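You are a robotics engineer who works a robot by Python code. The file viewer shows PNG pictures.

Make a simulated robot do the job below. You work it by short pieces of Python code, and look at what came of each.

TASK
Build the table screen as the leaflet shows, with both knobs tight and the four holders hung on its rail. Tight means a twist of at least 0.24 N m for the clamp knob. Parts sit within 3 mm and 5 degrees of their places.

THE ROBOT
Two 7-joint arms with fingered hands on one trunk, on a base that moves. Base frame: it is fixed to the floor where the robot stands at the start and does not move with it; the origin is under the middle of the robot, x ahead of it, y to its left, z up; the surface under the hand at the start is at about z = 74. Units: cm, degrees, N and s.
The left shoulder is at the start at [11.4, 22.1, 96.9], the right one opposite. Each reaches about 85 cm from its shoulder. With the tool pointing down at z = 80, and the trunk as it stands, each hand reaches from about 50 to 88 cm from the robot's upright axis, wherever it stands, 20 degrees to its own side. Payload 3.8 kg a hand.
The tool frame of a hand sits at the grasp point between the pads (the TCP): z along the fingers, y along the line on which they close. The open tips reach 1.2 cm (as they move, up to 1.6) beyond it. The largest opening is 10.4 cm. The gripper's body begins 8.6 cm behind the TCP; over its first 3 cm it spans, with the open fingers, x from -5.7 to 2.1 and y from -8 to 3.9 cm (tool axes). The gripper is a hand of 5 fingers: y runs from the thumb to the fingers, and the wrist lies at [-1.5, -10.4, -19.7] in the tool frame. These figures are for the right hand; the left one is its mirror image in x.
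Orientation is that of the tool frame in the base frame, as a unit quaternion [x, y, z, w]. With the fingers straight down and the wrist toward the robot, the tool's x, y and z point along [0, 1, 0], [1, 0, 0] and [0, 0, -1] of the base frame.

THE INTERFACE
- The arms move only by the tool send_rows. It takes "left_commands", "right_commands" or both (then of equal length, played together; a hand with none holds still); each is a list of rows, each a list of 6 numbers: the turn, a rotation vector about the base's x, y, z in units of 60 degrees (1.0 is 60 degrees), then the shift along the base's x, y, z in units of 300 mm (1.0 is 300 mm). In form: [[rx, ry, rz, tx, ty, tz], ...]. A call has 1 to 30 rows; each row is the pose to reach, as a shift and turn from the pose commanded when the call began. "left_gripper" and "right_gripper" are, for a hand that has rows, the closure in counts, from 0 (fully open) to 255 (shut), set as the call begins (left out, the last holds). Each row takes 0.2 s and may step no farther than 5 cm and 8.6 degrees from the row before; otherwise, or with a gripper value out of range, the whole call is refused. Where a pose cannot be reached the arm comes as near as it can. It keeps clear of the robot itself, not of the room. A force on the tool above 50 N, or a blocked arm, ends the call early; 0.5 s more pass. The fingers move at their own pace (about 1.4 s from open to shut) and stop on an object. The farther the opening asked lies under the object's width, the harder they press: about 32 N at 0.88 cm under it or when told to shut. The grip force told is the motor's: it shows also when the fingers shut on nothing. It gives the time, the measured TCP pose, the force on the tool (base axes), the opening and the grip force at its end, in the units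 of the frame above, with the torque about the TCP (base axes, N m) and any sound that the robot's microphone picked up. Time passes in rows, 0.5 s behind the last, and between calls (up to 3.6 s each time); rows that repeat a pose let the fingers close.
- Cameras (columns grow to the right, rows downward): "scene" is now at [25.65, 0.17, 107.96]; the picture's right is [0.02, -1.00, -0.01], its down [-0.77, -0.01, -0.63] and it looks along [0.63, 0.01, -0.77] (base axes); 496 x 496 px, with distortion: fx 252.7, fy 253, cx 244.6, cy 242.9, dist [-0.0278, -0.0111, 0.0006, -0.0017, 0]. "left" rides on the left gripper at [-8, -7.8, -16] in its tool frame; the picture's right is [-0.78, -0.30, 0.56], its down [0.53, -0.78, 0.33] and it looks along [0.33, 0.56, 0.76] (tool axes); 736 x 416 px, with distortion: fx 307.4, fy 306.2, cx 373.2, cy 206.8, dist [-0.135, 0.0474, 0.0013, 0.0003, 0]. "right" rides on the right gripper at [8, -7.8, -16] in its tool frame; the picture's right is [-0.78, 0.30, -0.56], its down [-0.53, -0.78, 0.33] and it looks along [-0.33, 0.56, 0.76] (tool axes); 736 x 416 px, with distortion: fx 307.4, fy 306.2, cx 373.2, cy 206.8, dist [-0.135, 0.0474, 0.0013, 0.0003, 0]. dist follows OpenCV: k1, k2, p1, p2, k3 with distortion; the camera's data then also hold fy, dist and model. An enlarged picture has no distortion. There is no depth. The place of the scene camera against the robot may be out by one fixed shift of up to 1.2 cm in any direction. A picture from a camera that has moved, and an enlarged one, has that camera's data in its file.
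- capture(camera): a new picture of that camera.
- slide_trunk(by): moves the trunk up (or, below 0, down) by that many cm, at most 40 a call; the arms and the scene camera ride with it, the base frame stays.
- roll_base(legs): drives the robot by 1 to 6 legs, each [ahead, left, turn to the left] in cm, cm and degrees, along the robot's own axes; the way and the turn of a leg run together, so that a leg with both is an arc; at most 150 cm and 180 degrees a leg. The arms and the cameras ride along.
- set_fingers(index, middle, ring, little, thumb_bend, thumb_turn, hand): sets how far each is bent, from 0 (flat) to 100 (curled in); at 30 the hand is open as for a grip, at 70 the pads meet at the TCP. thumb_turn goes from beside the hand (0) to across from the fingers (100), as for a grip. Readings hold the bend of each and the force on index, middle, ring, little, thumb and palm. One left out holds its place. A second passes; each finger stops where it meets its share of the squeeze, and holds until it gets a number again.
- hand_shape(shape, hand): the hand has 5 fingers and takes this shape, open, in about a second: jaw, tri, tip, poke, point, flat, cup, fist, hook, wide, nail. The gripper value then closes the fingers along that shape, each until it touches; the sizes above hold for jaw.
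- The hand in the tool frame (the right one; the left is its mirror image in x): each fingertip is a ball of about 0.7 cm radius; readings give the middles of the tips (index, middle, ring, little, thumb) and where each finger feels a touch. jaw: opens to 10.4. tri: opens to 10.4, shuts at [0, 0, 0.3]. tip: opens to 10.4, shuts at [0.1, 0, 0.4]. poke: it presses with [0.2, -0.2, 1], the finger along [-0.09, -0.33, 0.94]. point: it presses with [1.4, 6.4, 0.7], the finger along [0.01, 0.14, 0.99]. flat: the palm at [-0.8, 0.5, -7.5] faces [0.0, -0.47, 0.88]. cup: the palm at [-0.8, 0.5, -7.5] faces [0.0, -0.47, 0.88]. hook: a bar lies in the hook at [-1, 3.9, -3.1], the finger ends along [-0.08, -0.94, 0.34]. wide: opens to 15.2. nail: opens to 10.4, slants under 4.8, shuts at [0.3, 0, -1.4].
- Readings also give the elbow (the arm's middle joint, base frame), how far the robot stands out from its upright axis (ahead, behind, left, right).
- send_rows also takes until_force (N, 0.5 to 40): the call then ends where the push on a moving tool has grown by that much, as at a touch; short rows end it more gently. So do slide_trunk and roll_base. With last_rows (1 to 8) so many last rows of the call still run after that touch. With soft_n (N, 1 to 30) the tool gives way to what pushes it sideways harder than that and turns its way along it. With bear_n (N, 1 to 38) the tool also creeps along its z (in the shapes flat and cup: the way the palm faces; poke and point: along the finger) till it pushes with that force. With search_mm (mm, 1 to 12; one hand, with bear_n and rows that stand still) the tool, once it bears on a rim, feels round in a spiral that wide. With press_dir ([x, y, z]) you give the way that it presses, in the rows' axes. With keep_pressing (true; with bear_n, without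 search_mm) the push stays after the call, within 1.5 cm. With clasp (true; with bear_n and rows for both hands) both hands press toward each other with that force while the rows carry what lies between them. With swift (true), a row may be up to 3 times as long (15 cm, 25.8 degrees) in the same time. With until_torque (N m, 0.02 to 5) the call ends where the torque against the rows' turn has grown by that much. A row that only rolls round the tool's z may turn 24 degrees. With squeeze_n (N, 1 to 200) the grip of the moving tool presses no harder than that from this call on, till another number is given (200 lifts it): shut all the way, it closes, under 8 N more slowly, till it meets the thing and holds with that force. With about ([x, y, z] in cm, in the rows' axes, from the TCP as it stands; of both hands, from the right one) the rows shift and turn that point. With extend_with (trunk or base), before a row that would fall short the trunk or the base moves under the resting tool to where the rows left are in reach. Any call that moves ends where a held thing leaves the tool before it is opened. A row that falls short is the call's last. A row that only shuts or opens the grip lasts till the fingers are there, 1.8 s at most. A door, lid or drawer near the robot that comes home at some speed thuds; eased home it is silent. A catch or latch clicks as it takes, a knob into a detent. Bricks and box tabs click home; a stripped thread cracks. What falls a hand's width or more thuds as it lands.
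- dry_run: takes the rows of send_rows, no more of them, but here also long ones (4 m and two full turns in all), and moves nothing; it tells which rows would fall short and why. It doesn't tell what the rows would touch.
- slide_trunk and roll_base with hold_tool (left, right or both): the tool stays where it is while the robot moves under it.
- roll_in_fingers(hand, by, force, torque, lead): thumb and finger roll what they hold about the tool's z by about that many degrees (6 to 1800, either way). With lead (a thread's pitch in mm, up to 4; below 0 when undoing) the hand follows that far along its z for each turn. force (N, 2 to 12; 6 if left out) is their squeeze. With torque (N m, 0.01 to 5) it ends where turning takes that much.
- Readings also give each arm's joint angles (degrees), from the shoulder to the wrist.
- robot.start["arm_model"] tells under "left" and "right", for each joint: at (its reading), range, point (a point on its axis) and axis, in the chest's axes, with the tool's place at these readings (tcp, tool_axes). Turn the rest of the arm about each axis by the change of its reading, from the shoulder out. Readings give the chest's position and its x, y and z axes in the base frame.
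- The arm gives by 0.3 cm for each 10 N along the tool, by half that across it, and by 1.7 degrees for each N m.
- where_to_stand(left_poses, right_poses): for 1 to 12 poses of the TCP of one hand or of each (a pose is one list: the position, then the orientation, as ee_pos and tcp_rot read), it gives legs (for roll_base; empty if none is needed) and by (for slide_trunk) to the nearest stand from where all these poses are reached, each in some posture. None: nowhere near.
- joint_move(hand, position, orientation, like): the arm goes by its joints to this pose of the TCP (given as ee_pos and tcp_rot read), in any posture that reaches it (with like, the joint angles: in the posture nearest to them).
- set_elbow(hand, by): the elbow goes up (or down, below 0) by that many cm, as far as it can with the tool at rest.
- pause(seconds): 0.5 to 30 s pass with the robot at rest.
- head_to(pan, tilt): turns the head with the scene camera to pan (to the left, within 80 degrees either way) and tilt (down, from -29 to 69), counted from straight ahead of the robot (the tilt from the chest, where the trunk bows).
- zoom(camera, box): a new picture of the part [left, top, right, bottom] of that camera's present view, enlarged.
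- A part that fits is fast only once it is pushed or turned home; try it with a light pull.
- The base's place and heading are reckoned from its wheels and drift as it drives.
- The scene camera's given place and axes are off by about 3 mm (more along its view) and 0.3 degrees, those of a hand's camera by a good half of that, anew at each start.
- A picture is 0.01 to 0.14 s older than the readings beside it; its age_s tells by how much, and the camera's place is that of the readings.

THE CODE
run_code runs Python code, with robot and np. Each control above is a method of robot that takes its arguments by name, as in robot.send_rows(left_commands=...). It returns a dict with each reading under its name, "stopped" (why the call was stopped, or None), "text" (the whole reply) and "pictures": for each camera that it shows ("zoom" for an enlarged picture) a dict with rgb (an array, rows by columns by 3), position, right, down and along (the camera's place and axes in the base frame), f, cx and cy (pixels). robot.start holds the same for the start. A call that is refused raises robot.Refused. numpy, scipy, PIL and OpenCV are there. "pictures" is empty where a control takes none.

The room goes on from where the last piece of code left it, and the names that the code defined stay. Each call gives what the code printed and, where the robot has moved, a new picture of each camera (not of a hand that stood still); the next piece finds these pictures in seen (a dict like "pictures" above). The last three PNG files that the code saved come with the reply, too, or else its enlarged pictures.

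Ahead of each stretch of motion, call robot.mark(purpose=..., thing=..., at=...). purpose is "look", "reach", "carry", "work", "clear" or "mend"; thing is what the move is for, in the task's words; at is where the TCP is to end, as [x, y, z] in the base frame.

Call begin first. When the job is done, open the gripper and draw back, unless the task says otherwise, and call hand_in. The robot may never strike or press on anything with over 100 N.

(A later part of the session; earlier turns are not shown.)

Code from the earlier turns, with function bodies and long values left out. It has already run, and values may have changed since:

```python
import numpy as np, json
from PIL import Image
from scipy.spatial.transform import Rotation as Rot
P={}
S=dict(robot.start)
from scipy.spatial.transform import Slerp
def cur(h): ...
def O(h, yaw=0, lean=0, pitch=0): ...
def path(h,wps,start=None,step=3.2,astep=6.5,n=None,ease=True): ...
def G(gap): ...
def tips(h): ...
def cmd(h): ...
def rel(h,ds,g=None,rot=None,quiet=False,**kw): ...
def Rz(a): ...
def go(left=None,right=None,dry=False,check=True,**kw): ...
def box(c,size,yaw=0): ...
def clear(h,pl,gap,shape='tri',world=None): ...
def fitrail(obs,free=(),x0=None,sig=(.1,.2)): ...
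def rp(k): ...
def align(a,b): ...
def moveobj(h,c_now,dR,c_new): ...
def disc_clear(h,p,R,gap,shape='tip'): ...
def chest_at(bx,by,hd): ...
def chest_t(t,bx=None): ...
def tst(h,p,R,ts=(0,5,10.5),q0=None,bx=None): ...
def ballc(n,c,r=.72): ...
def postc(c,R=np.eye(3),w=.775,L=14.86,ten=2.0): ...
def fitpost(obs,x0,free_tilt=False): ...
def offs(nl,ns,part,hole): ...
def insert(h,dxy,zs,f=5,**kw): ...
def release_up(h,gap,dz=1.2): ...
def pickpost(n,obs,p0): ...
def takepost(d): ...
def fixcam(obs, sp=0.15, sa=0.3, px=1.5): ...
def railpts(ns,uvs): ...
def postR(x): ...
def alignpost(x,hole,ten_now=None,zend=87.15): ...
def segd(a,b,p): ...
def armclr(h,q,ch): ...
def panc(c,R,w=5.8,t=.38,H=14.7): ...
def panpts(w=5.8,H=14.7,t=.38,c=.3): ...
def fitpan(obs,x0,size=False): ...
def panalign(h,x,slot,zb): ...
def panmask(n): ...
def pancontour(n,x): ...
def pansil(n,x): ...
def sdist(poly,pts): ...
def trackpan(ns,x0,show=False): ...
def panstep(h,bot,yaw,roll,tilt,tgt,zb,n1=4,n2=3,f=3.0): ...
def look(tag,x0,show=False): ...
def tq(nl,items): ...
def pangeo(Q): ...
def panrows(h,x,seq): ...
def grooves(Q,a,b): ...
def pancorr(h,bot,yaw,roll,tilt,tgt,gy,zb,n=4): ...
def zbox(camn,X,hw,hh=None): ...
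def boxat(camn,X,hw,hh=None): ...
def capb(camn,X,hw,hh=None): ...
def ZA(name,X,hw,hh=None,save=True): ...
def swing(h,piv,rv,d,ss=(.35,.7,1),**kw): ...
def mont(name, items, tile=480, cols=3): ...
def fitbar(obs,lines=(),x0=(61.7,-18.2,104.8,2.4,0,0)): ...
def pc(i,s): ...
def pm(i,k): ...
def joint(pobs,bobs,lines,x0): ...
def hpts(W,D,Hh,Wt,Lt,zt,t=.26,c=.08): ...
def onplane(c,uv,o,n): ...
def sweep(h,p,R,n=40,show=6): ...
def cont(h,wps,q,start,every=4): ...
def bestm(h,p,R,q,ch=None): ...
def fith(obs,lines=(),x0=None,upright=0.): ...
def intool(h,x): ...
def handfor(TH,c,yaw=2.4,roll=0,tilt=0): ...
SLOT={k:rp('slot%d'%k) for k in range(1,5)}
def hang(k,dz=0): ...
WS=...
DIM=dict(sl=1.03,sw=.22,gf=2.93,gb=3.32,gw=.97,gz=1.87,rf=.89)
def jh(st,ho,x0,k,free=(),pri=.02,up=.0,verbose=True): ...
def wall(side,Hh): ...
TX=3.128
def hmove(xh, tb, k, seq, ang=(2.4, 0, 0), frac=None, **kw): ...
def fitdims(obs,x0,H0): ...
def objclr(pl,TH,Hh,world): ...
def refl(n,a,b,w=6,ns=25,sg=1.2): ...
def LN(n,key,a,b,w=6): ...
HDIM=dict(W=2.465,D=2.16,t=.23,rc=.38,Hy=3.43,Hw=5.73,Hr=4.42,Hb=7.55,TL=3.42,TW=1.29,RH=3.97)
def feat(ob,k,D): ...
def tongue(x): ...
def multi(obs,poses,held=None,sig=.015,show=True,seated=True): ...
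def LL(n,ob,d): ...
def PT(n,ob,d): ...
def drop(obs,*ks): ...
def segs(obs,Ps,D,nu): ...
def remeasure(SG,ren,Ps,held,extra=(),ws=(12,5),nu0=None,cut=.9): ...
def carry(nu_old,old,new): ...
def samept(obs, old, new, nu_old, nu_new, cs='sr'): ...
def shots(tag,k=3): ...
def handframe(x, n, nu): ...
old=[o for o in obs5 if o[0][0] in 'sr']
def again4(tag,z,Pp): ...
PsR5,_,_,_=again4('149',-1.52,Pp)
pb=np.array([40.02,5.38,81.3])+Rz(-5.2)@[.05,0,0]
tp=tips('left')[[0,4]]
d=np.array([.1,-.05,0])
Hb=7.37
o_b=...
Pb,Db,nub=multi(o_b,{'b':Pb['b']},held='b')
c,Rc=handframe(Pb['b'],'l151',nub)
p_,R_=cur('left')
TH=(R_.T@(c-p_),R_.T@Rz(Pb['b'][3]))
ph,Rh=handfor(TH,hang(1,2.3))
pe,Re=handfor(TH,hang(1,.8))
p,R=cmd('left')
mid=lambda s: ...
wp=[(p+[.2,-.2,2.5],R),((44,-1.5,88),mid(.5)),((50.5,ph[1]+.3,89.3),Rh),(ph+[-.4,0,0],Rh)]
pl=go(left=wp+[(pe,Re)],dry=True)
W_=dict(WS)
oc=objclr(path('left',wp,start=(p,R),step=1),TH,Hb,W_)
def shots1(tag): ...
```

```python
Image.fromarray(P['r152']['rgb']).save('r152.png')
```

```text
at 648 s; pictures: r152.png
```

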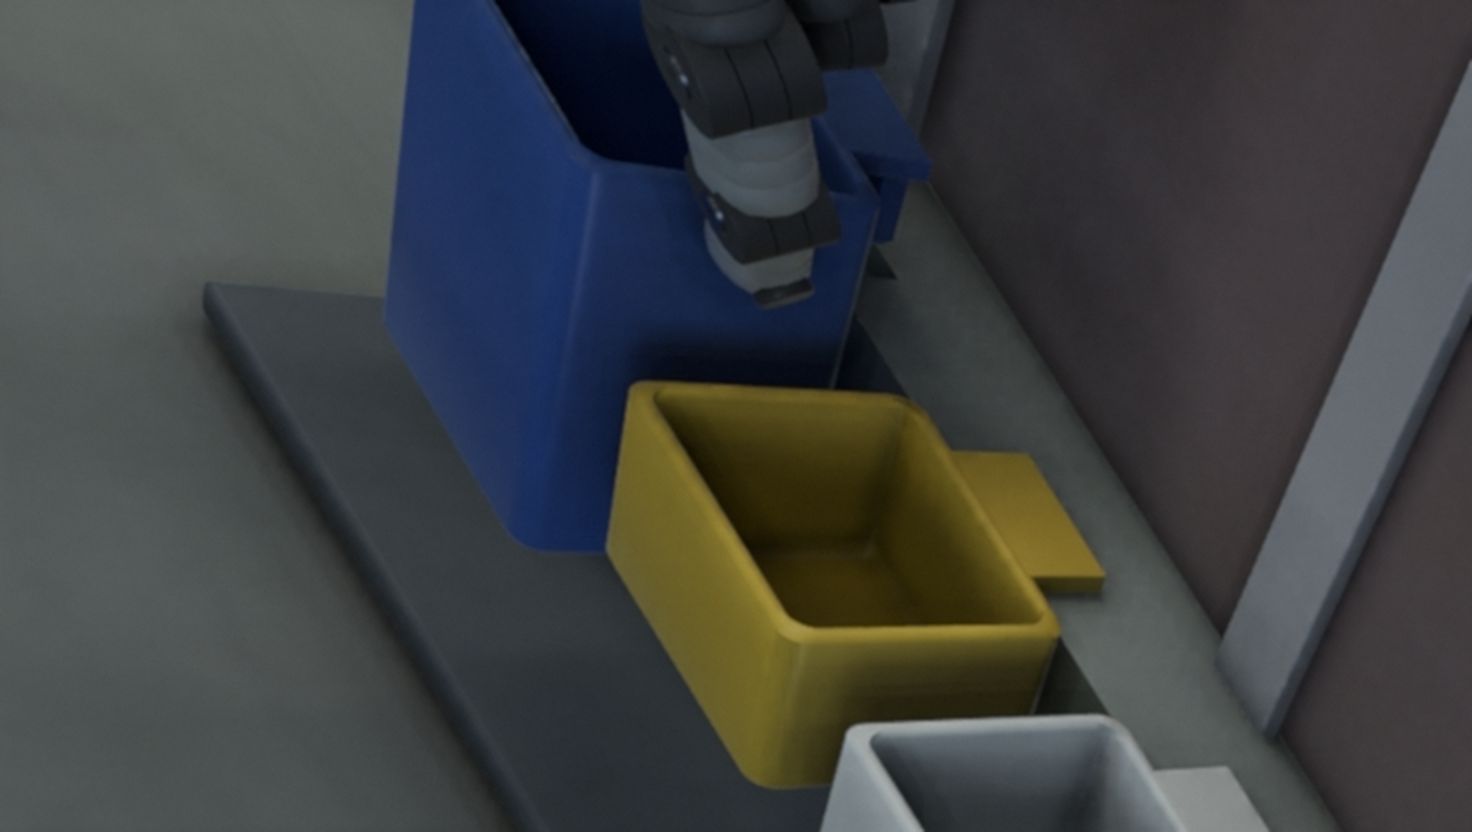

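```python
o1=LL('l152','b',[('oR',(438,172),(570,42)),('iF',(590,70),(685,312)),('iL',(548,444),(680,352)),('bF',(905,135),(1018,342)),('bL',(850,485),(1010,387)),('vFR',(610,38),(880,113)),('vBL',(710,492),(830,490))])\
 +LL('l152','rail',[('edge',(657,615),(725,825)),('edgeb',(862,680),(918,825))])\
 +LL('l152y','y',[('oR',(715,472),(900,271)),('iF',(920,305),(1030,545)),('bF',(1122,365),(1250,615)),('vFR',(935,268),(1098,343))])\
 +LL('l152y','w',[('oR',(595,125),(685,8)),('iF',(788,10),(843,135)),('iL',(675,366),(835,181)),('bF',(1068,100),(1168,280)),('tT',(541,283),(560,345)),('tR',(545,265),(587,211))])\
 +LL('s152','b',[('iF',(268,357),(452,418)),('bF',(218,612),(400,678)),('vFL',(229,365),(201,585)),('oL',(290,250),(238,338)),('vBR',(492,515),(470,580))][:4])\
 +LL('s152','y',[('iF',(578,542),(780,608)),('bF',(538,655),(745,727)),('vFR',(808,638),(782,712)),('vFL',(540,550),(521,620)),('tT',(680,371),(802,407)),('tR',(807,415),(799,448)),('tL',(671,378),(661,405))])\
 +LL('s152','rail',[('edge',(15,222),(135,258)),('edgeb',(50,366),(210,417)),('edge',(862,483),(935,505))])\
 +LL('r152','b',[('bF',(390,335),(508,525)),('bR',(540,550),(600,551)),('vFL',(413,10),(386,300)),('iF',(500,10),(578,138)),('iR',(612,158),(682,168)),('vBR',(868,255),(838,375)),('tT',(880,78),(927,154))])+PT('r152','b',{'tTR':(932,162),'uTR':(927,181),'gBR':(892,241)})\
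 +LL('r152','y',[('bF',(612,567),(745,770)),('iF',(662,415),(785,608)),('oL',(650,381),(890,394)),('iR',(810,626),(1030,623)),('tT',(1031,459),(1100,568)),('tL',(960,451),(1022,453)),('uR',(1048,592),(1098,592))])\
 +PT('r152','rail',{'1BR':(897,278)})+LL('r152','rail',[('edge',(862,325),(905,392)),('edge',(1065,648),(1102,708))])
PsB,DB,nuB=multi(o1+old,{'b':np.r_[hang(1,2.3)-[.4,0,0],2.4,0,0],'w':PsR5['w'],'y':PsR5['y']},held='b')
```

```text
check s152  (268, 357) [266.5 361.4] (452, 418) [450.9 421.3] 0.18
  check s152  (540, 550) [547.4 552. ] (521, 620) [516.6 618.8] 2.07
  check s152  (15, 222) [ 13.7 226.3] (135, 258) [136.9 251.7] 1.32
  check r152  (390, 335) [388.8 335.8] (508, 525) [503.9 527.5] 0.15
  check r152  (1048, 592) [1048.   598.6] (1098, 592) [1098.   598.8] 0.09
rms 0.024 bad [(('s152', 'y', 'vFL'), np.float64(-0.18)), (('s152', 'y', 'vFL'), np.float64(0.06)), (('s152', 'rail', 'edge'), np.float64(-0.05)), (('s152', 'rail', 'edge'), np.float64(0.21)), (('r152', 'y', 'uR'), np.float64(-0.06)), (('r152', 'y', 'uR'), np.float64(-0.07))]
{'W': 2.485, 'D': 2.189, 't': 0.265, 'rc': 0.324, 'Hy': 3.231, 'Hw': 5.624, 'Hr': 4.2, 'Hb': 7.382, 'TL': 3.449, 'TW': 1.295, 'RH': 3.973}
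b [55.56 -8.55 89.29  2.04  0.23 -0.35] tongue-slot [-0.279 -0.118  0.774] sd [0.015 0.02  0.022]
w [ 56.35 -21.37  86.97   2.4    0.04  -1.4 ] tongue-slot [-0.002  0.01  -1.488] sd [0.015 0.012 0.013]
y [ 56.09 -14.88  86.94   2.54   0.21  -1.78] tongue-slot [ 0.02   0.032 -1.5  ] sd [0.014 0.012 0.014]
at 648 s; pictures: none, as the robot has not moved
```

```python
o1=drop(o1,('s152','y','vFL'),('r152','y','uR')); o1=[o for o in o1 if not (o[0]=='s152' and o[1]==('rail','edge') and o[2][0]<200)]
PsB,DB,nuB=multi(o1+old,PsB,held='b'); SGb=segs(o1,PsB,DB,nuB)
xh=PsB['b']; tb=tongue(xh)
r=hmove(xh,tb,1,[(-.18,-.06,.58),(-.07,-.01,.38),(-.02,0,.26),(-.01,0,.22)])
print(S['left_fingertips'][0],S['left_fingertips'][4])
def again1(tag,z,Pp):
    ZA('l'+tag+'y',SLOT[2]+[-2,-3,0],100,56,save=False); ZA('r'+tag,SLOT[1]+[-2.6,-3,-1.5],80,45); ZA('l'+tag,SLOT[1]+[-2.5,1,-1.5],150,85); ZA('s'+tag,SLOT[1]+[-2.5,-2,-1.5],45)
    P0=dict(Pp); P0['b']=np.r_[SLOT[1]+Rz(2.4)@[-TX,0,z+DIM['gz']],2.4,0,0]
    ren={n:n.replace('152',tag) for n in set(o[0] for o in o1)}
    import io,contextlib
    with contextlib.redirect_stdout(io.StringIO()) as f: out=remeasure(SGb,ren,P0,'b',extra=old,ws=(15,8,4),nu0=carry(nuB,'152',tag))
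    print('\n'.join(f.getvalue().split('\n')[-7:])); return out
PsB2,_,_,_=again1('153',.22,PsB)
```

```text
rms 0.009 bad []
{'W': 2.485, 'D': 2.187, 't': 0.261, 'rc': 0.318, 'Hy': 3.239, 'Hw': 5.627, 'Hr': 4.2, 'Hb': 7.386, 'TL': 3.449, 'TW': 1.291, 'RH': 3.973}
b [55.56 -8.55 89.29  2.04  0.25 -0.3 ] tongue-slot [-0.275 -0.119  0.769] sd [0.015 0.02  0.021]
w [ 56.35 -21.37  86.97   2.41   0.04  -1.38] tongue-slot [-0.004  0.013 -1.486] sd [0.015 0.012 0.013]
y [ 56.09 -14.88  86.94   2.53   0.12  -1.84] tongue-slot [ 0.021  0.031 -1.496] sd [0.014 0.012 0.013]
rows [[0.1, 0.06, -0.18], [0.21, 0.1, -0.37], [0.26, 0.12, -0.49], [0.27, 0.12, -0.53]] rot [-0.25  0.3   0.36]
t 648.7 stopped: None
  left [55.82, -8.38, 88.52] F [0.0, 0.1, -0.3] M [0.01, -0.01, 0.02] gap 4.67 gf 5.1 ff [4.6, 0.0, 0.1, 0.0, 4.6, 0.0]
   > left_touch: [[0.02, 2.49, 0.47], -, -, -, [0.09, -2.57, 0.3]]
   > left joints allow a turn about the tool's z of: [130.0, -30.0]
[0.04, 3.03, 0.51] [-0.01, -3.18, 0.3]
rms 0.007 bad []
{'W': 2.485, 'D': 2.185, 't': 0.266, 'rc': 0.323, 'Hy': 3.23, 'Hw': 5.62, 'Hr': 4.2, 'Hb': 7.34, 'TL': 3.46, 'TW': 1.296, 'RH': 3.973}
b [55.8  -8.37 88.74  2.41  0.01  0.2 ] tongue-slot [-0.046  0.068  0.197] sd [0.02  0.021 0.029]
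w [ 56.34 -21.37  86.97   2.38   0.01  -1.36] tongue-slot [-0.012  0.009 -1.487] sd [0.015 0.012 0.013]
y [ 56.08 -14.87  86.94   2.59   0.18  -1.82] tongue-slot [ 0.011  0.039 -1.494] sd [0.016 0.013 0.015]
154 obs
at 649 s; pictures: scene, left, r153.png, l153.png, s153.png
```

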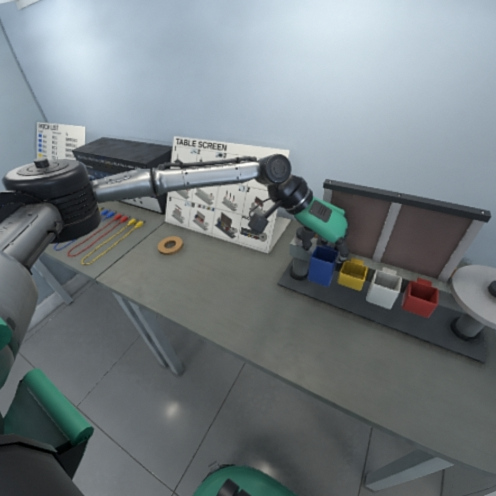

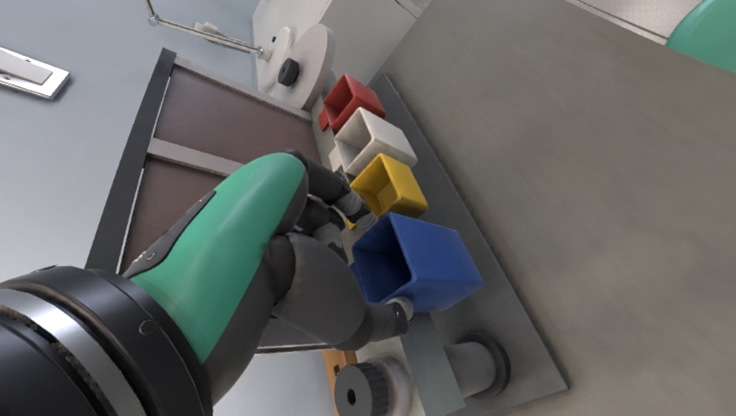

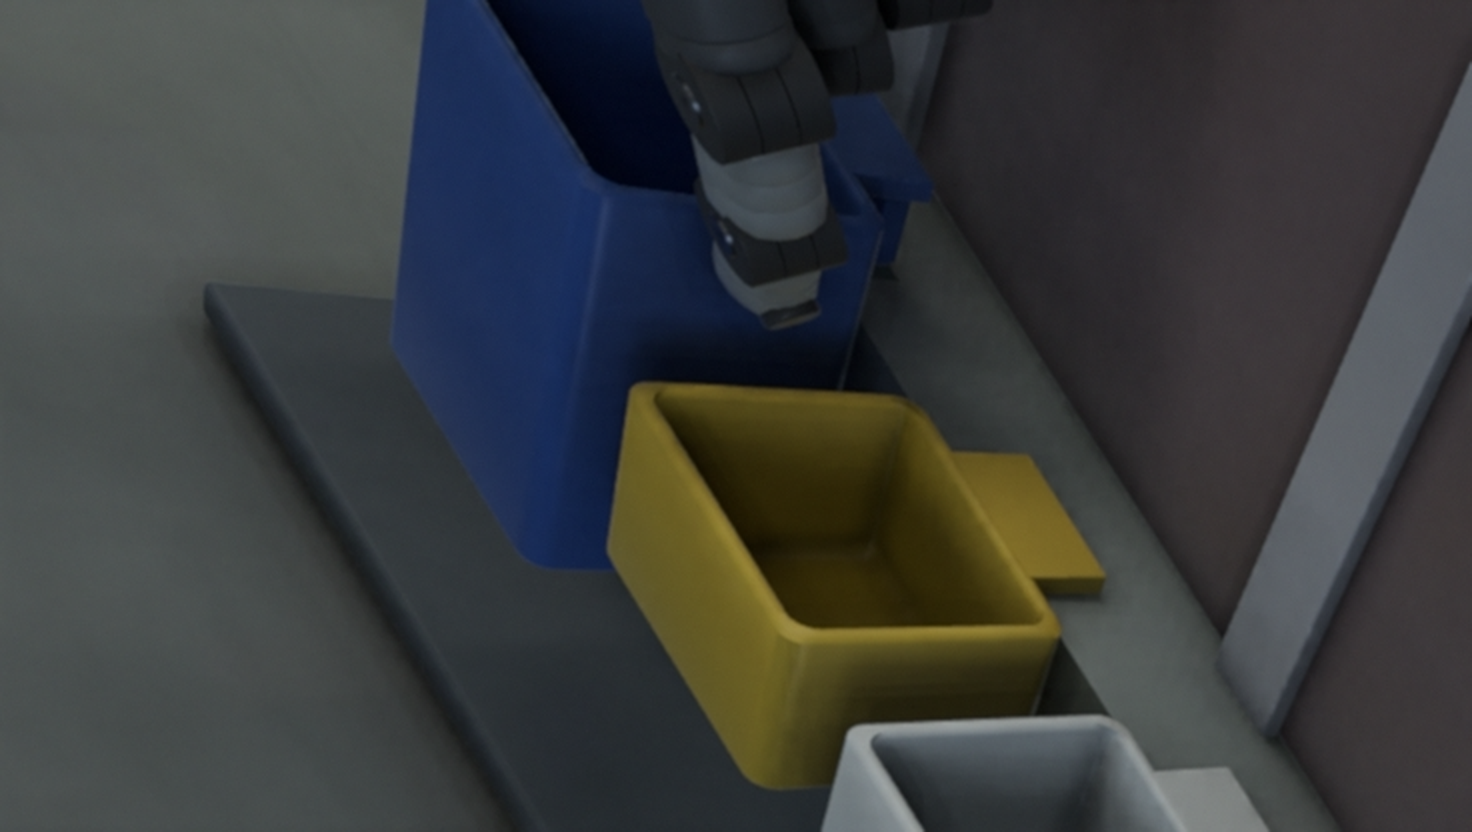

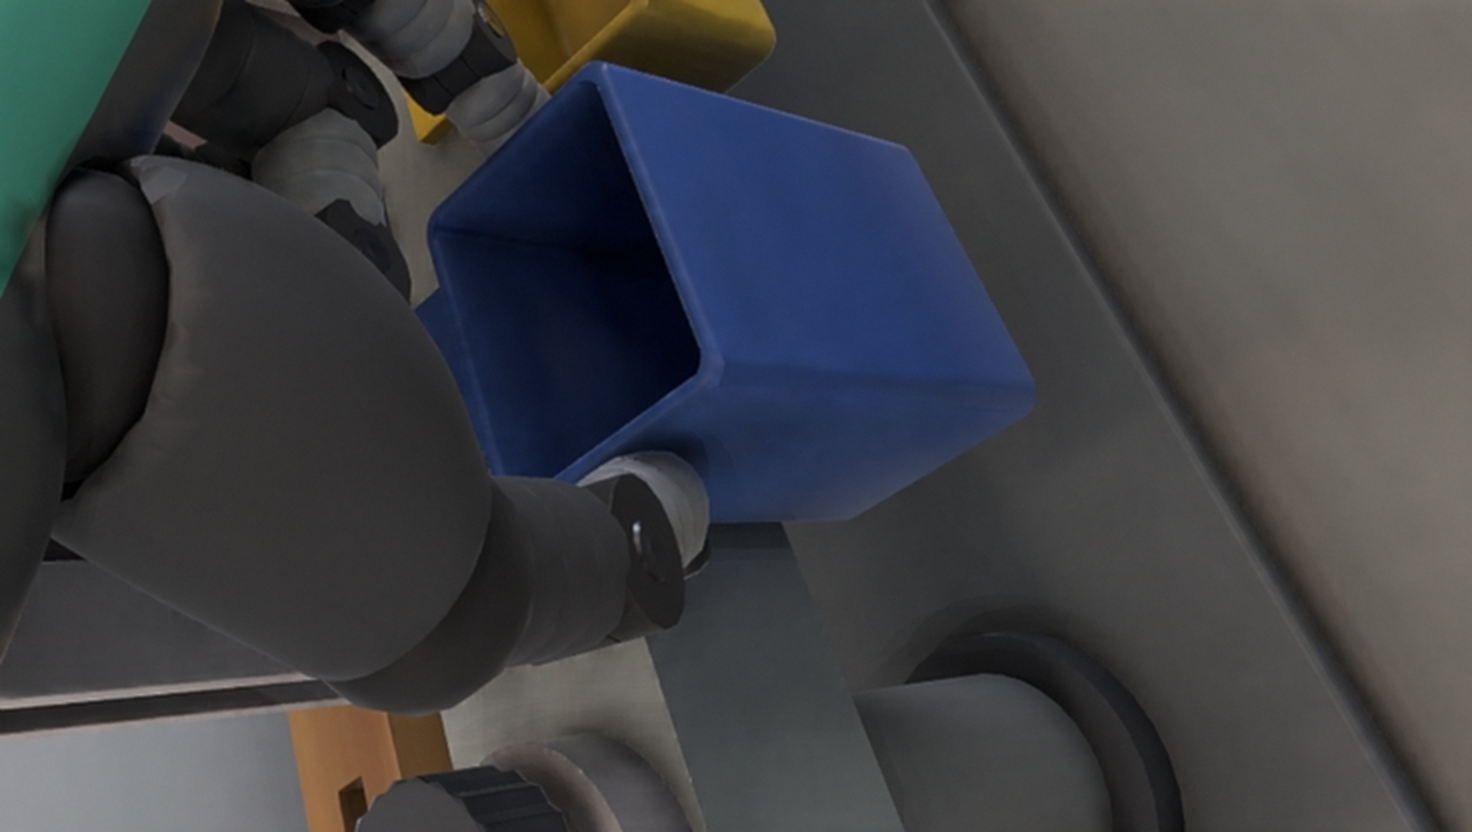

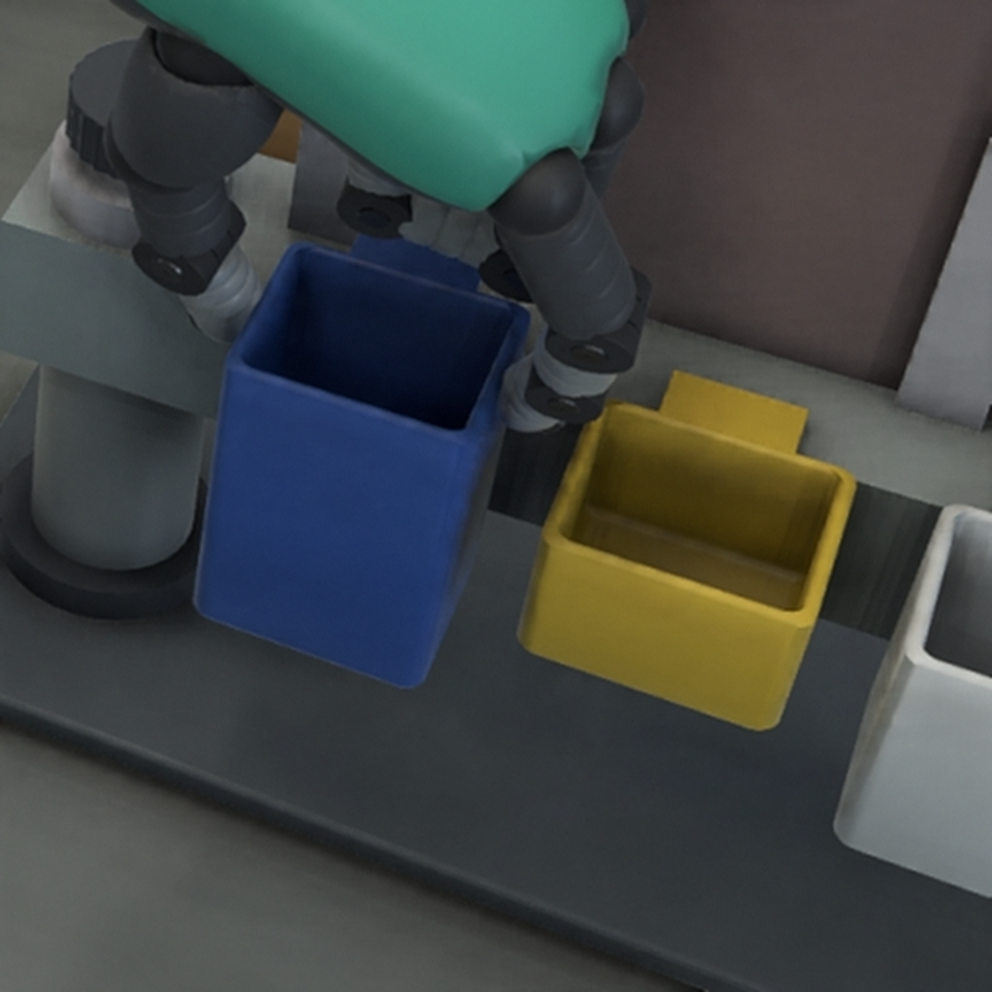

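```python
xh=PsB2['b']; tb=tongue(xh)
r=hmove(xh,tb,1,[(-.01,.03,.14),(0,.02,.03),(0,.02,-.12),(0,.02,-.35),(0,.02,-.58)],ang=(2.4,0,.1),until_force=2.5)
print(S['left_fingertips'][0],S['left_fingertips'][4])
PsB3,_,_,_=again1('154',-.58 if not r['stopped'] else 0,PsB2)
```

```text
rows [[0.04, -0.04, -0.06], [0.04, -0.05, -0.17], [0.04, -0.05, -0.32], [0.04, -0.05, -0.55], [0.04, -0.05, -0.78]] rot [-0.01 -0.1  -0.01]
t 650.2 stopped: None
  left [55.87, -8.5, 87.69] F [0.0, -0.1, -0.1] M [0.03, 0.0, 0.02] gap 3.8 gf 4.6 ff [4.6, 0.0, 0.0, 0.0, 4.7, 0.0]
   > left_touch: [[-0.04, 2.53, 0.45], -, -, -, [0.02, -2.55, 0.28]]
   > left joints allow a turn about the tool's z of: [130.0, -30.0]
[-0.08, 2.6, 0.4] [-0.11, -2.82, 0.31]
rms 0.007 bad []
{'W': 2.486, 'D': 2.185, 't': 0.265, 'rc': 0.323, 'Hy': 3.234, 'Hw': 5.621, 'Hr': 4.2, 'Hb': 7.325, 'TL': 3.456, 'TW': 1.296, 'RH': 3.975}
b [55.83 -8.41 87.84  2.64 -0.23  0.08] tongue-slot [-0.013  0.031 -0.701] sd [0.02  0.021 0.028]
w [ 56.34 -21.37  86.97   2.38   0.02  -1.35] tongue-slot [-0.013  0.01  -1.486] sd [0.015 0.012 0.013]
y [ 56.08 -14.87  86.94   2.6    0.2   -1.84] tongue-slot [ 0.013  0.039 -1.492] sd [0.016 0.013 0.014]
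154 obs
at 650 s; pictures: scene, left, r154.png, l154.png, s154.png
```

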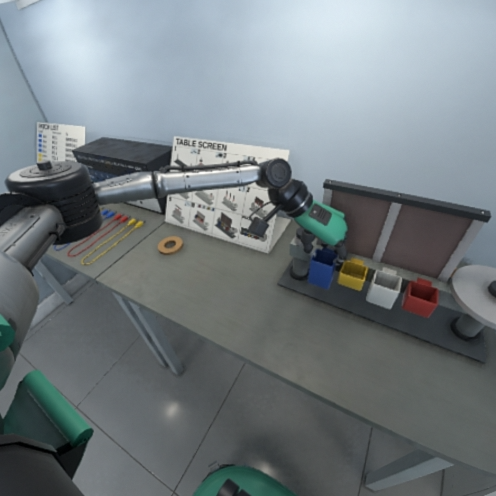

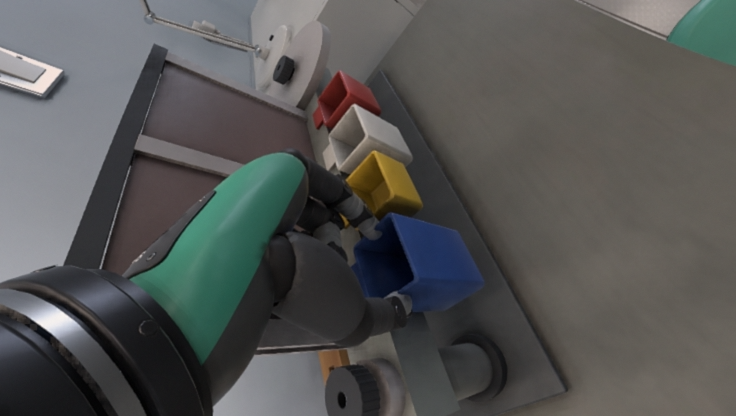

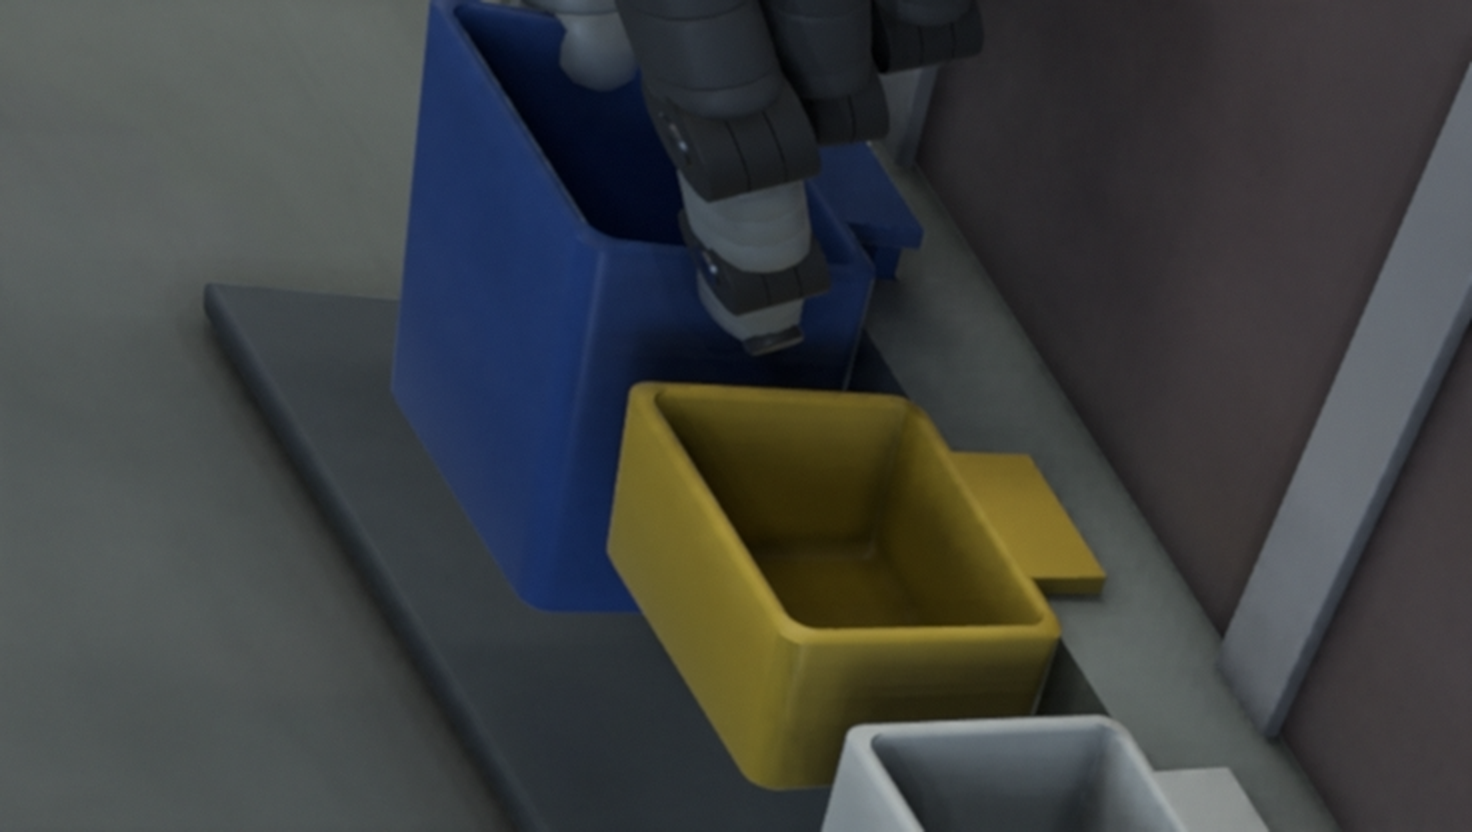

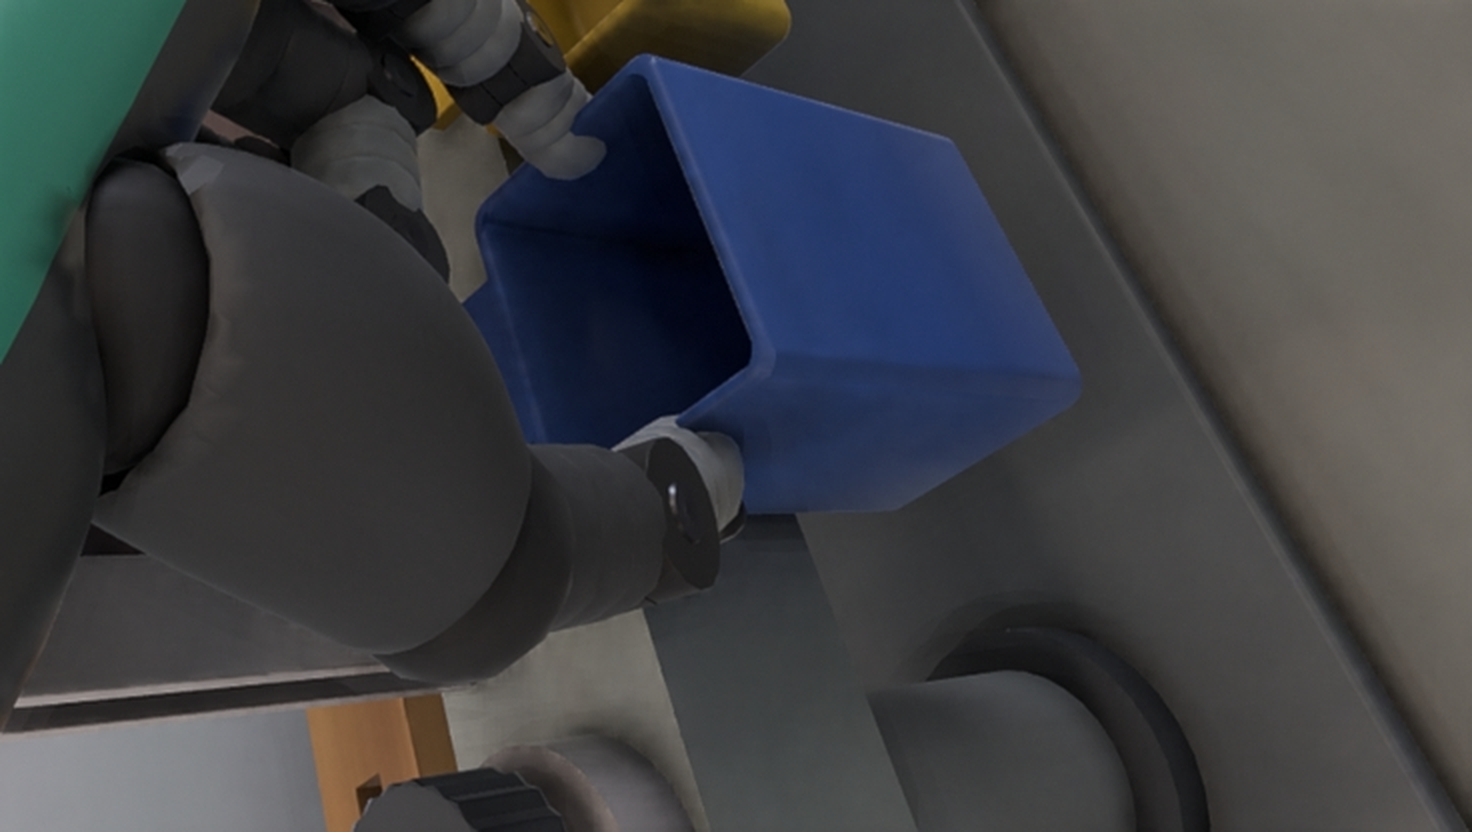

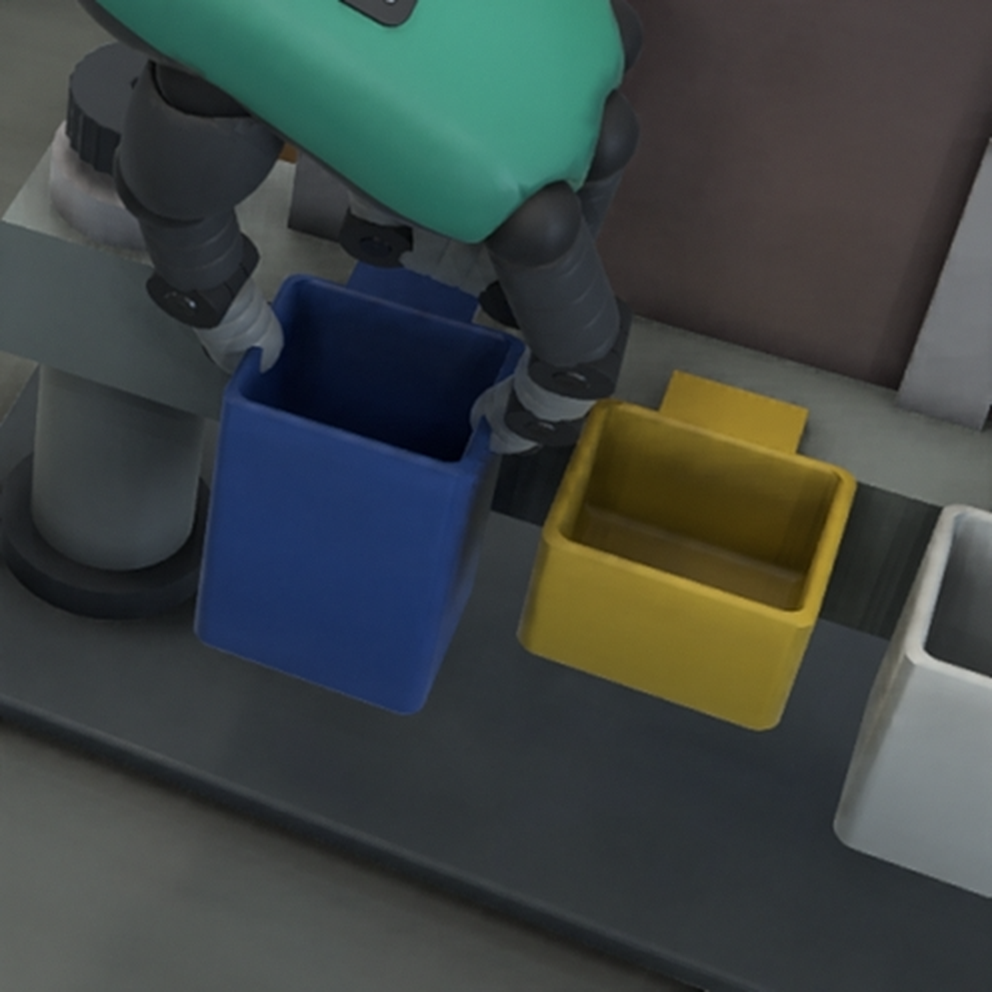

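```python
robot.mark(purpose='clear',thing='blue holder',at=[46,2,100])
r=rel('left',[[0,0,0]],g=G(5.2))
print(S['left_fingertips'][0],S['left_fingertips'][4])
PsB4,_,_,_=again1('155',-1.52,PsB3)
```

```text
t 651.5 stopped: None
  left [55.87, -8.51, 87.68] F [0.5, 0.2, -0.2] M [0.03, -0.01, -0.02] gap 5.15 gf 0.2 ff [0.0, 0.1, 0.0, 0.0, 0.1, 0.0]
   > left_mean force: [-0.1, -0.1, -0.22]
   > right_mean force: [0.16, -0.29, 0.17]
   > left joints allow a turn about the tool's z of: [130.0, -30.0]
[0.04, 3.24, 0.48] [0.04, -3.39, 0.21]
rms 0.007 bad []
{'W': 2.489, 'D': 2.182, 't': 0.267, 'rc': 0.329, 'Hy': 3.234, 'Hw': 5.621, 'Hr': 4.2, 'Hb': 7.352, 'TL': 3.457, 'TW': 1.295, 'RH': 3.976}
b [55.81 -8.46 86.96  2.51  0.12 -1.27] tongue-slot [ 0.001 -0.012 -1.502] sd [0.021 0.02  0.027]
w [ 56.34 -21.37  86.97   2.39   0.05  -1.36] tongue-slot [-0.014  0.012 -1.486] sd [0.015 0.012 0.013]
y [ 56.08 -14.87  86.94   2.56   0.17  -1.87] tongue-slot [ 0.011  0.036 -1.49 ] sd [0.016 0.013 0.014]
152 obs
at 652 s; pictures: scene, left, r155.png, l155.png, s155.png
```

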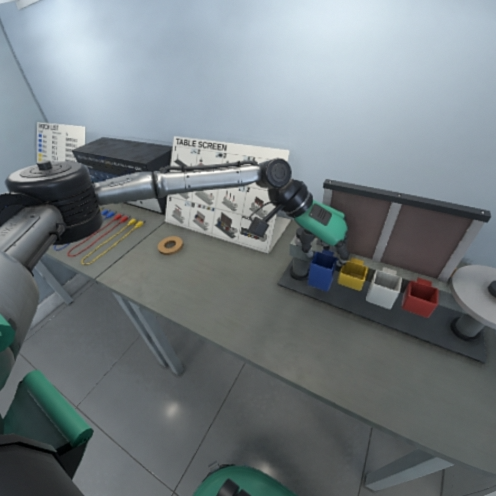

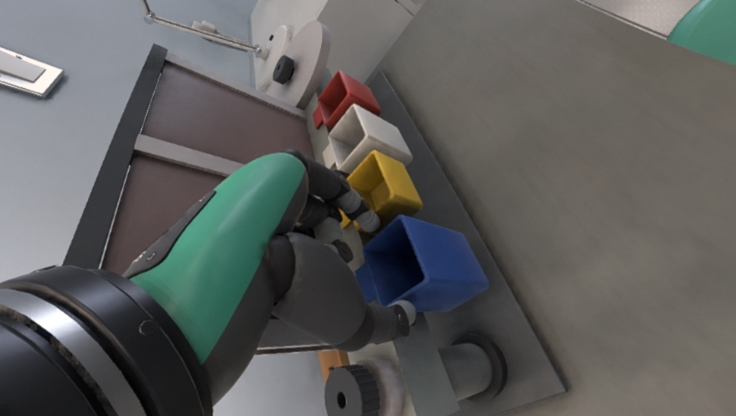

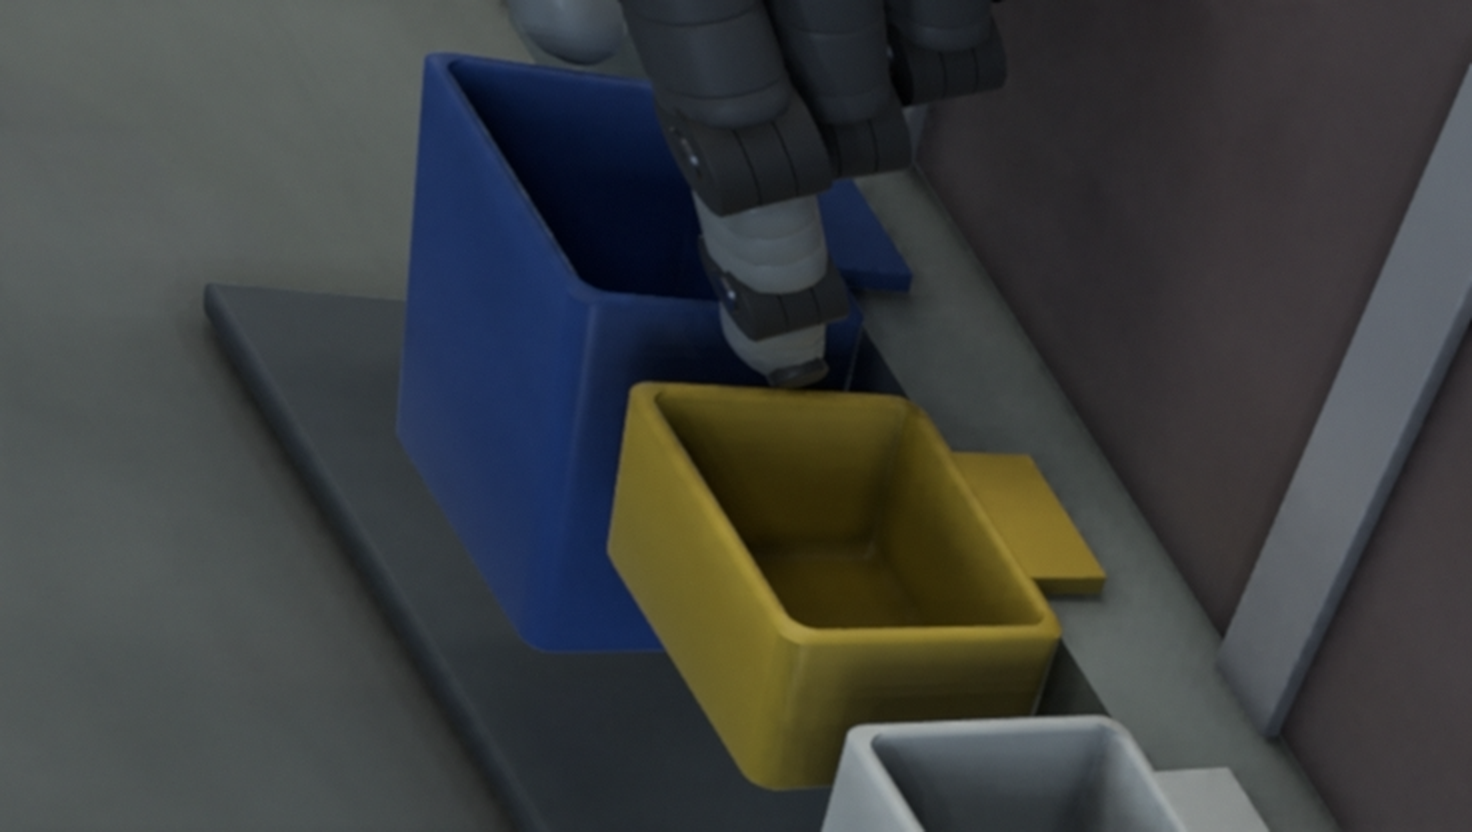

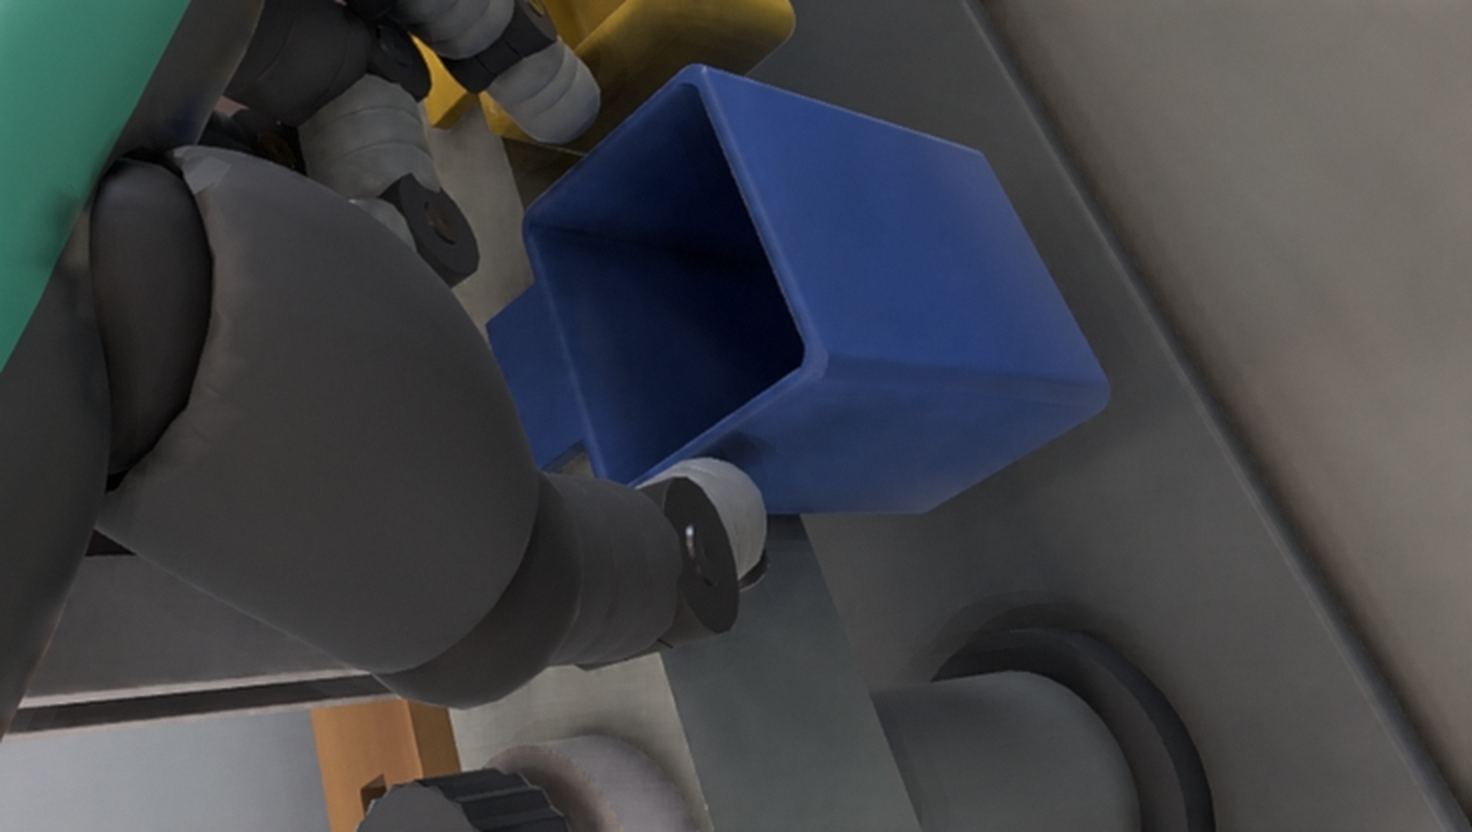

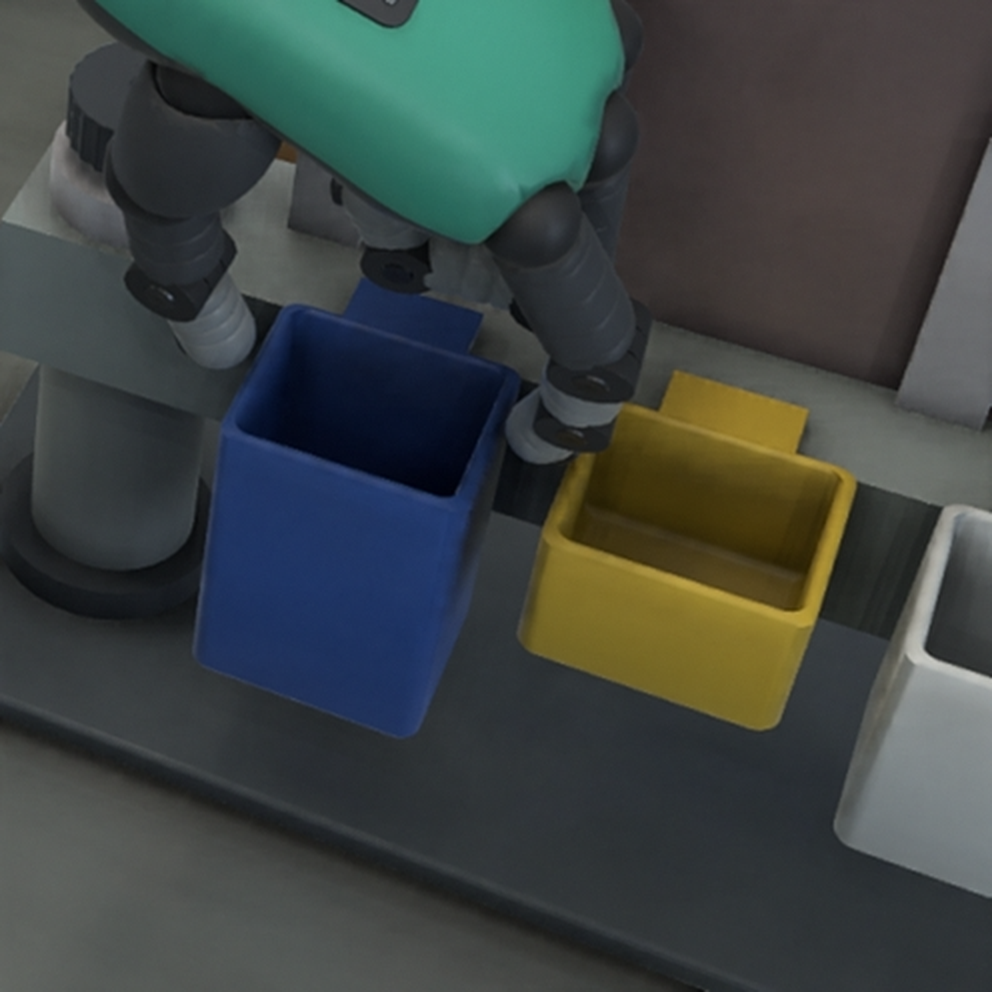

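```python
r=rel('left',[[0,.03,.6],[-.2,.1,1.6],[-.8,.3,2.8]],quiet=True)
Rl=O('left',-25,0,15); Rr=O('right',25,0,10)
r=go(left=[((50,-4,94),O('left',-65,-10,6)),((45,6,100),Rl)],right=[((46,-47,102),Rr)],lg=0,rg=0)
ZA('s156',[60,-19,90],110); c=robot.capture(camera='left')['pictures']['left']
ZA('l156',[59,-16,90],230,130); ZA('r156',[59,-24,89],230,130)
```

```text
t 655.7 stopped: None
  left [45.06, 5.91, 100.1] F [-0.4, -1.2, 0.3] M [0.0, 0.0, -0.03] gap 9.71 gf 0.1 ff [0.1, 0.1, 0.0, 0.0, 0.0, 0.0]
  right [46.04, -46.9, 102.03] F [-1.0, 0.5, -0.7] M [0.02, -0.01, 0.01] gap 9.73 gf 0.0 ff [0.1, 0.1, 0.0, 0.0, 0.0, 0.0]
   > left joints allow a turn about the tool's z of: [190.0, -140.0]
   > right joints allow a turn about the tool's z of: [140.0, -190.0]
  err left [ 0.06 -0.09  0.1 ] 0.11 q [100.9, 99.3, -88.3, 133.0, 83.2, -41.9, 11.7]
  err right [0.04 0.1  0.03] 0.06 q [82.1, 92.0, -63.1, 132.7, 81.5, -52.9, 22.0]
at 657 s; pictures: scene, right, left, s156.png, l156.png, r156.png
```

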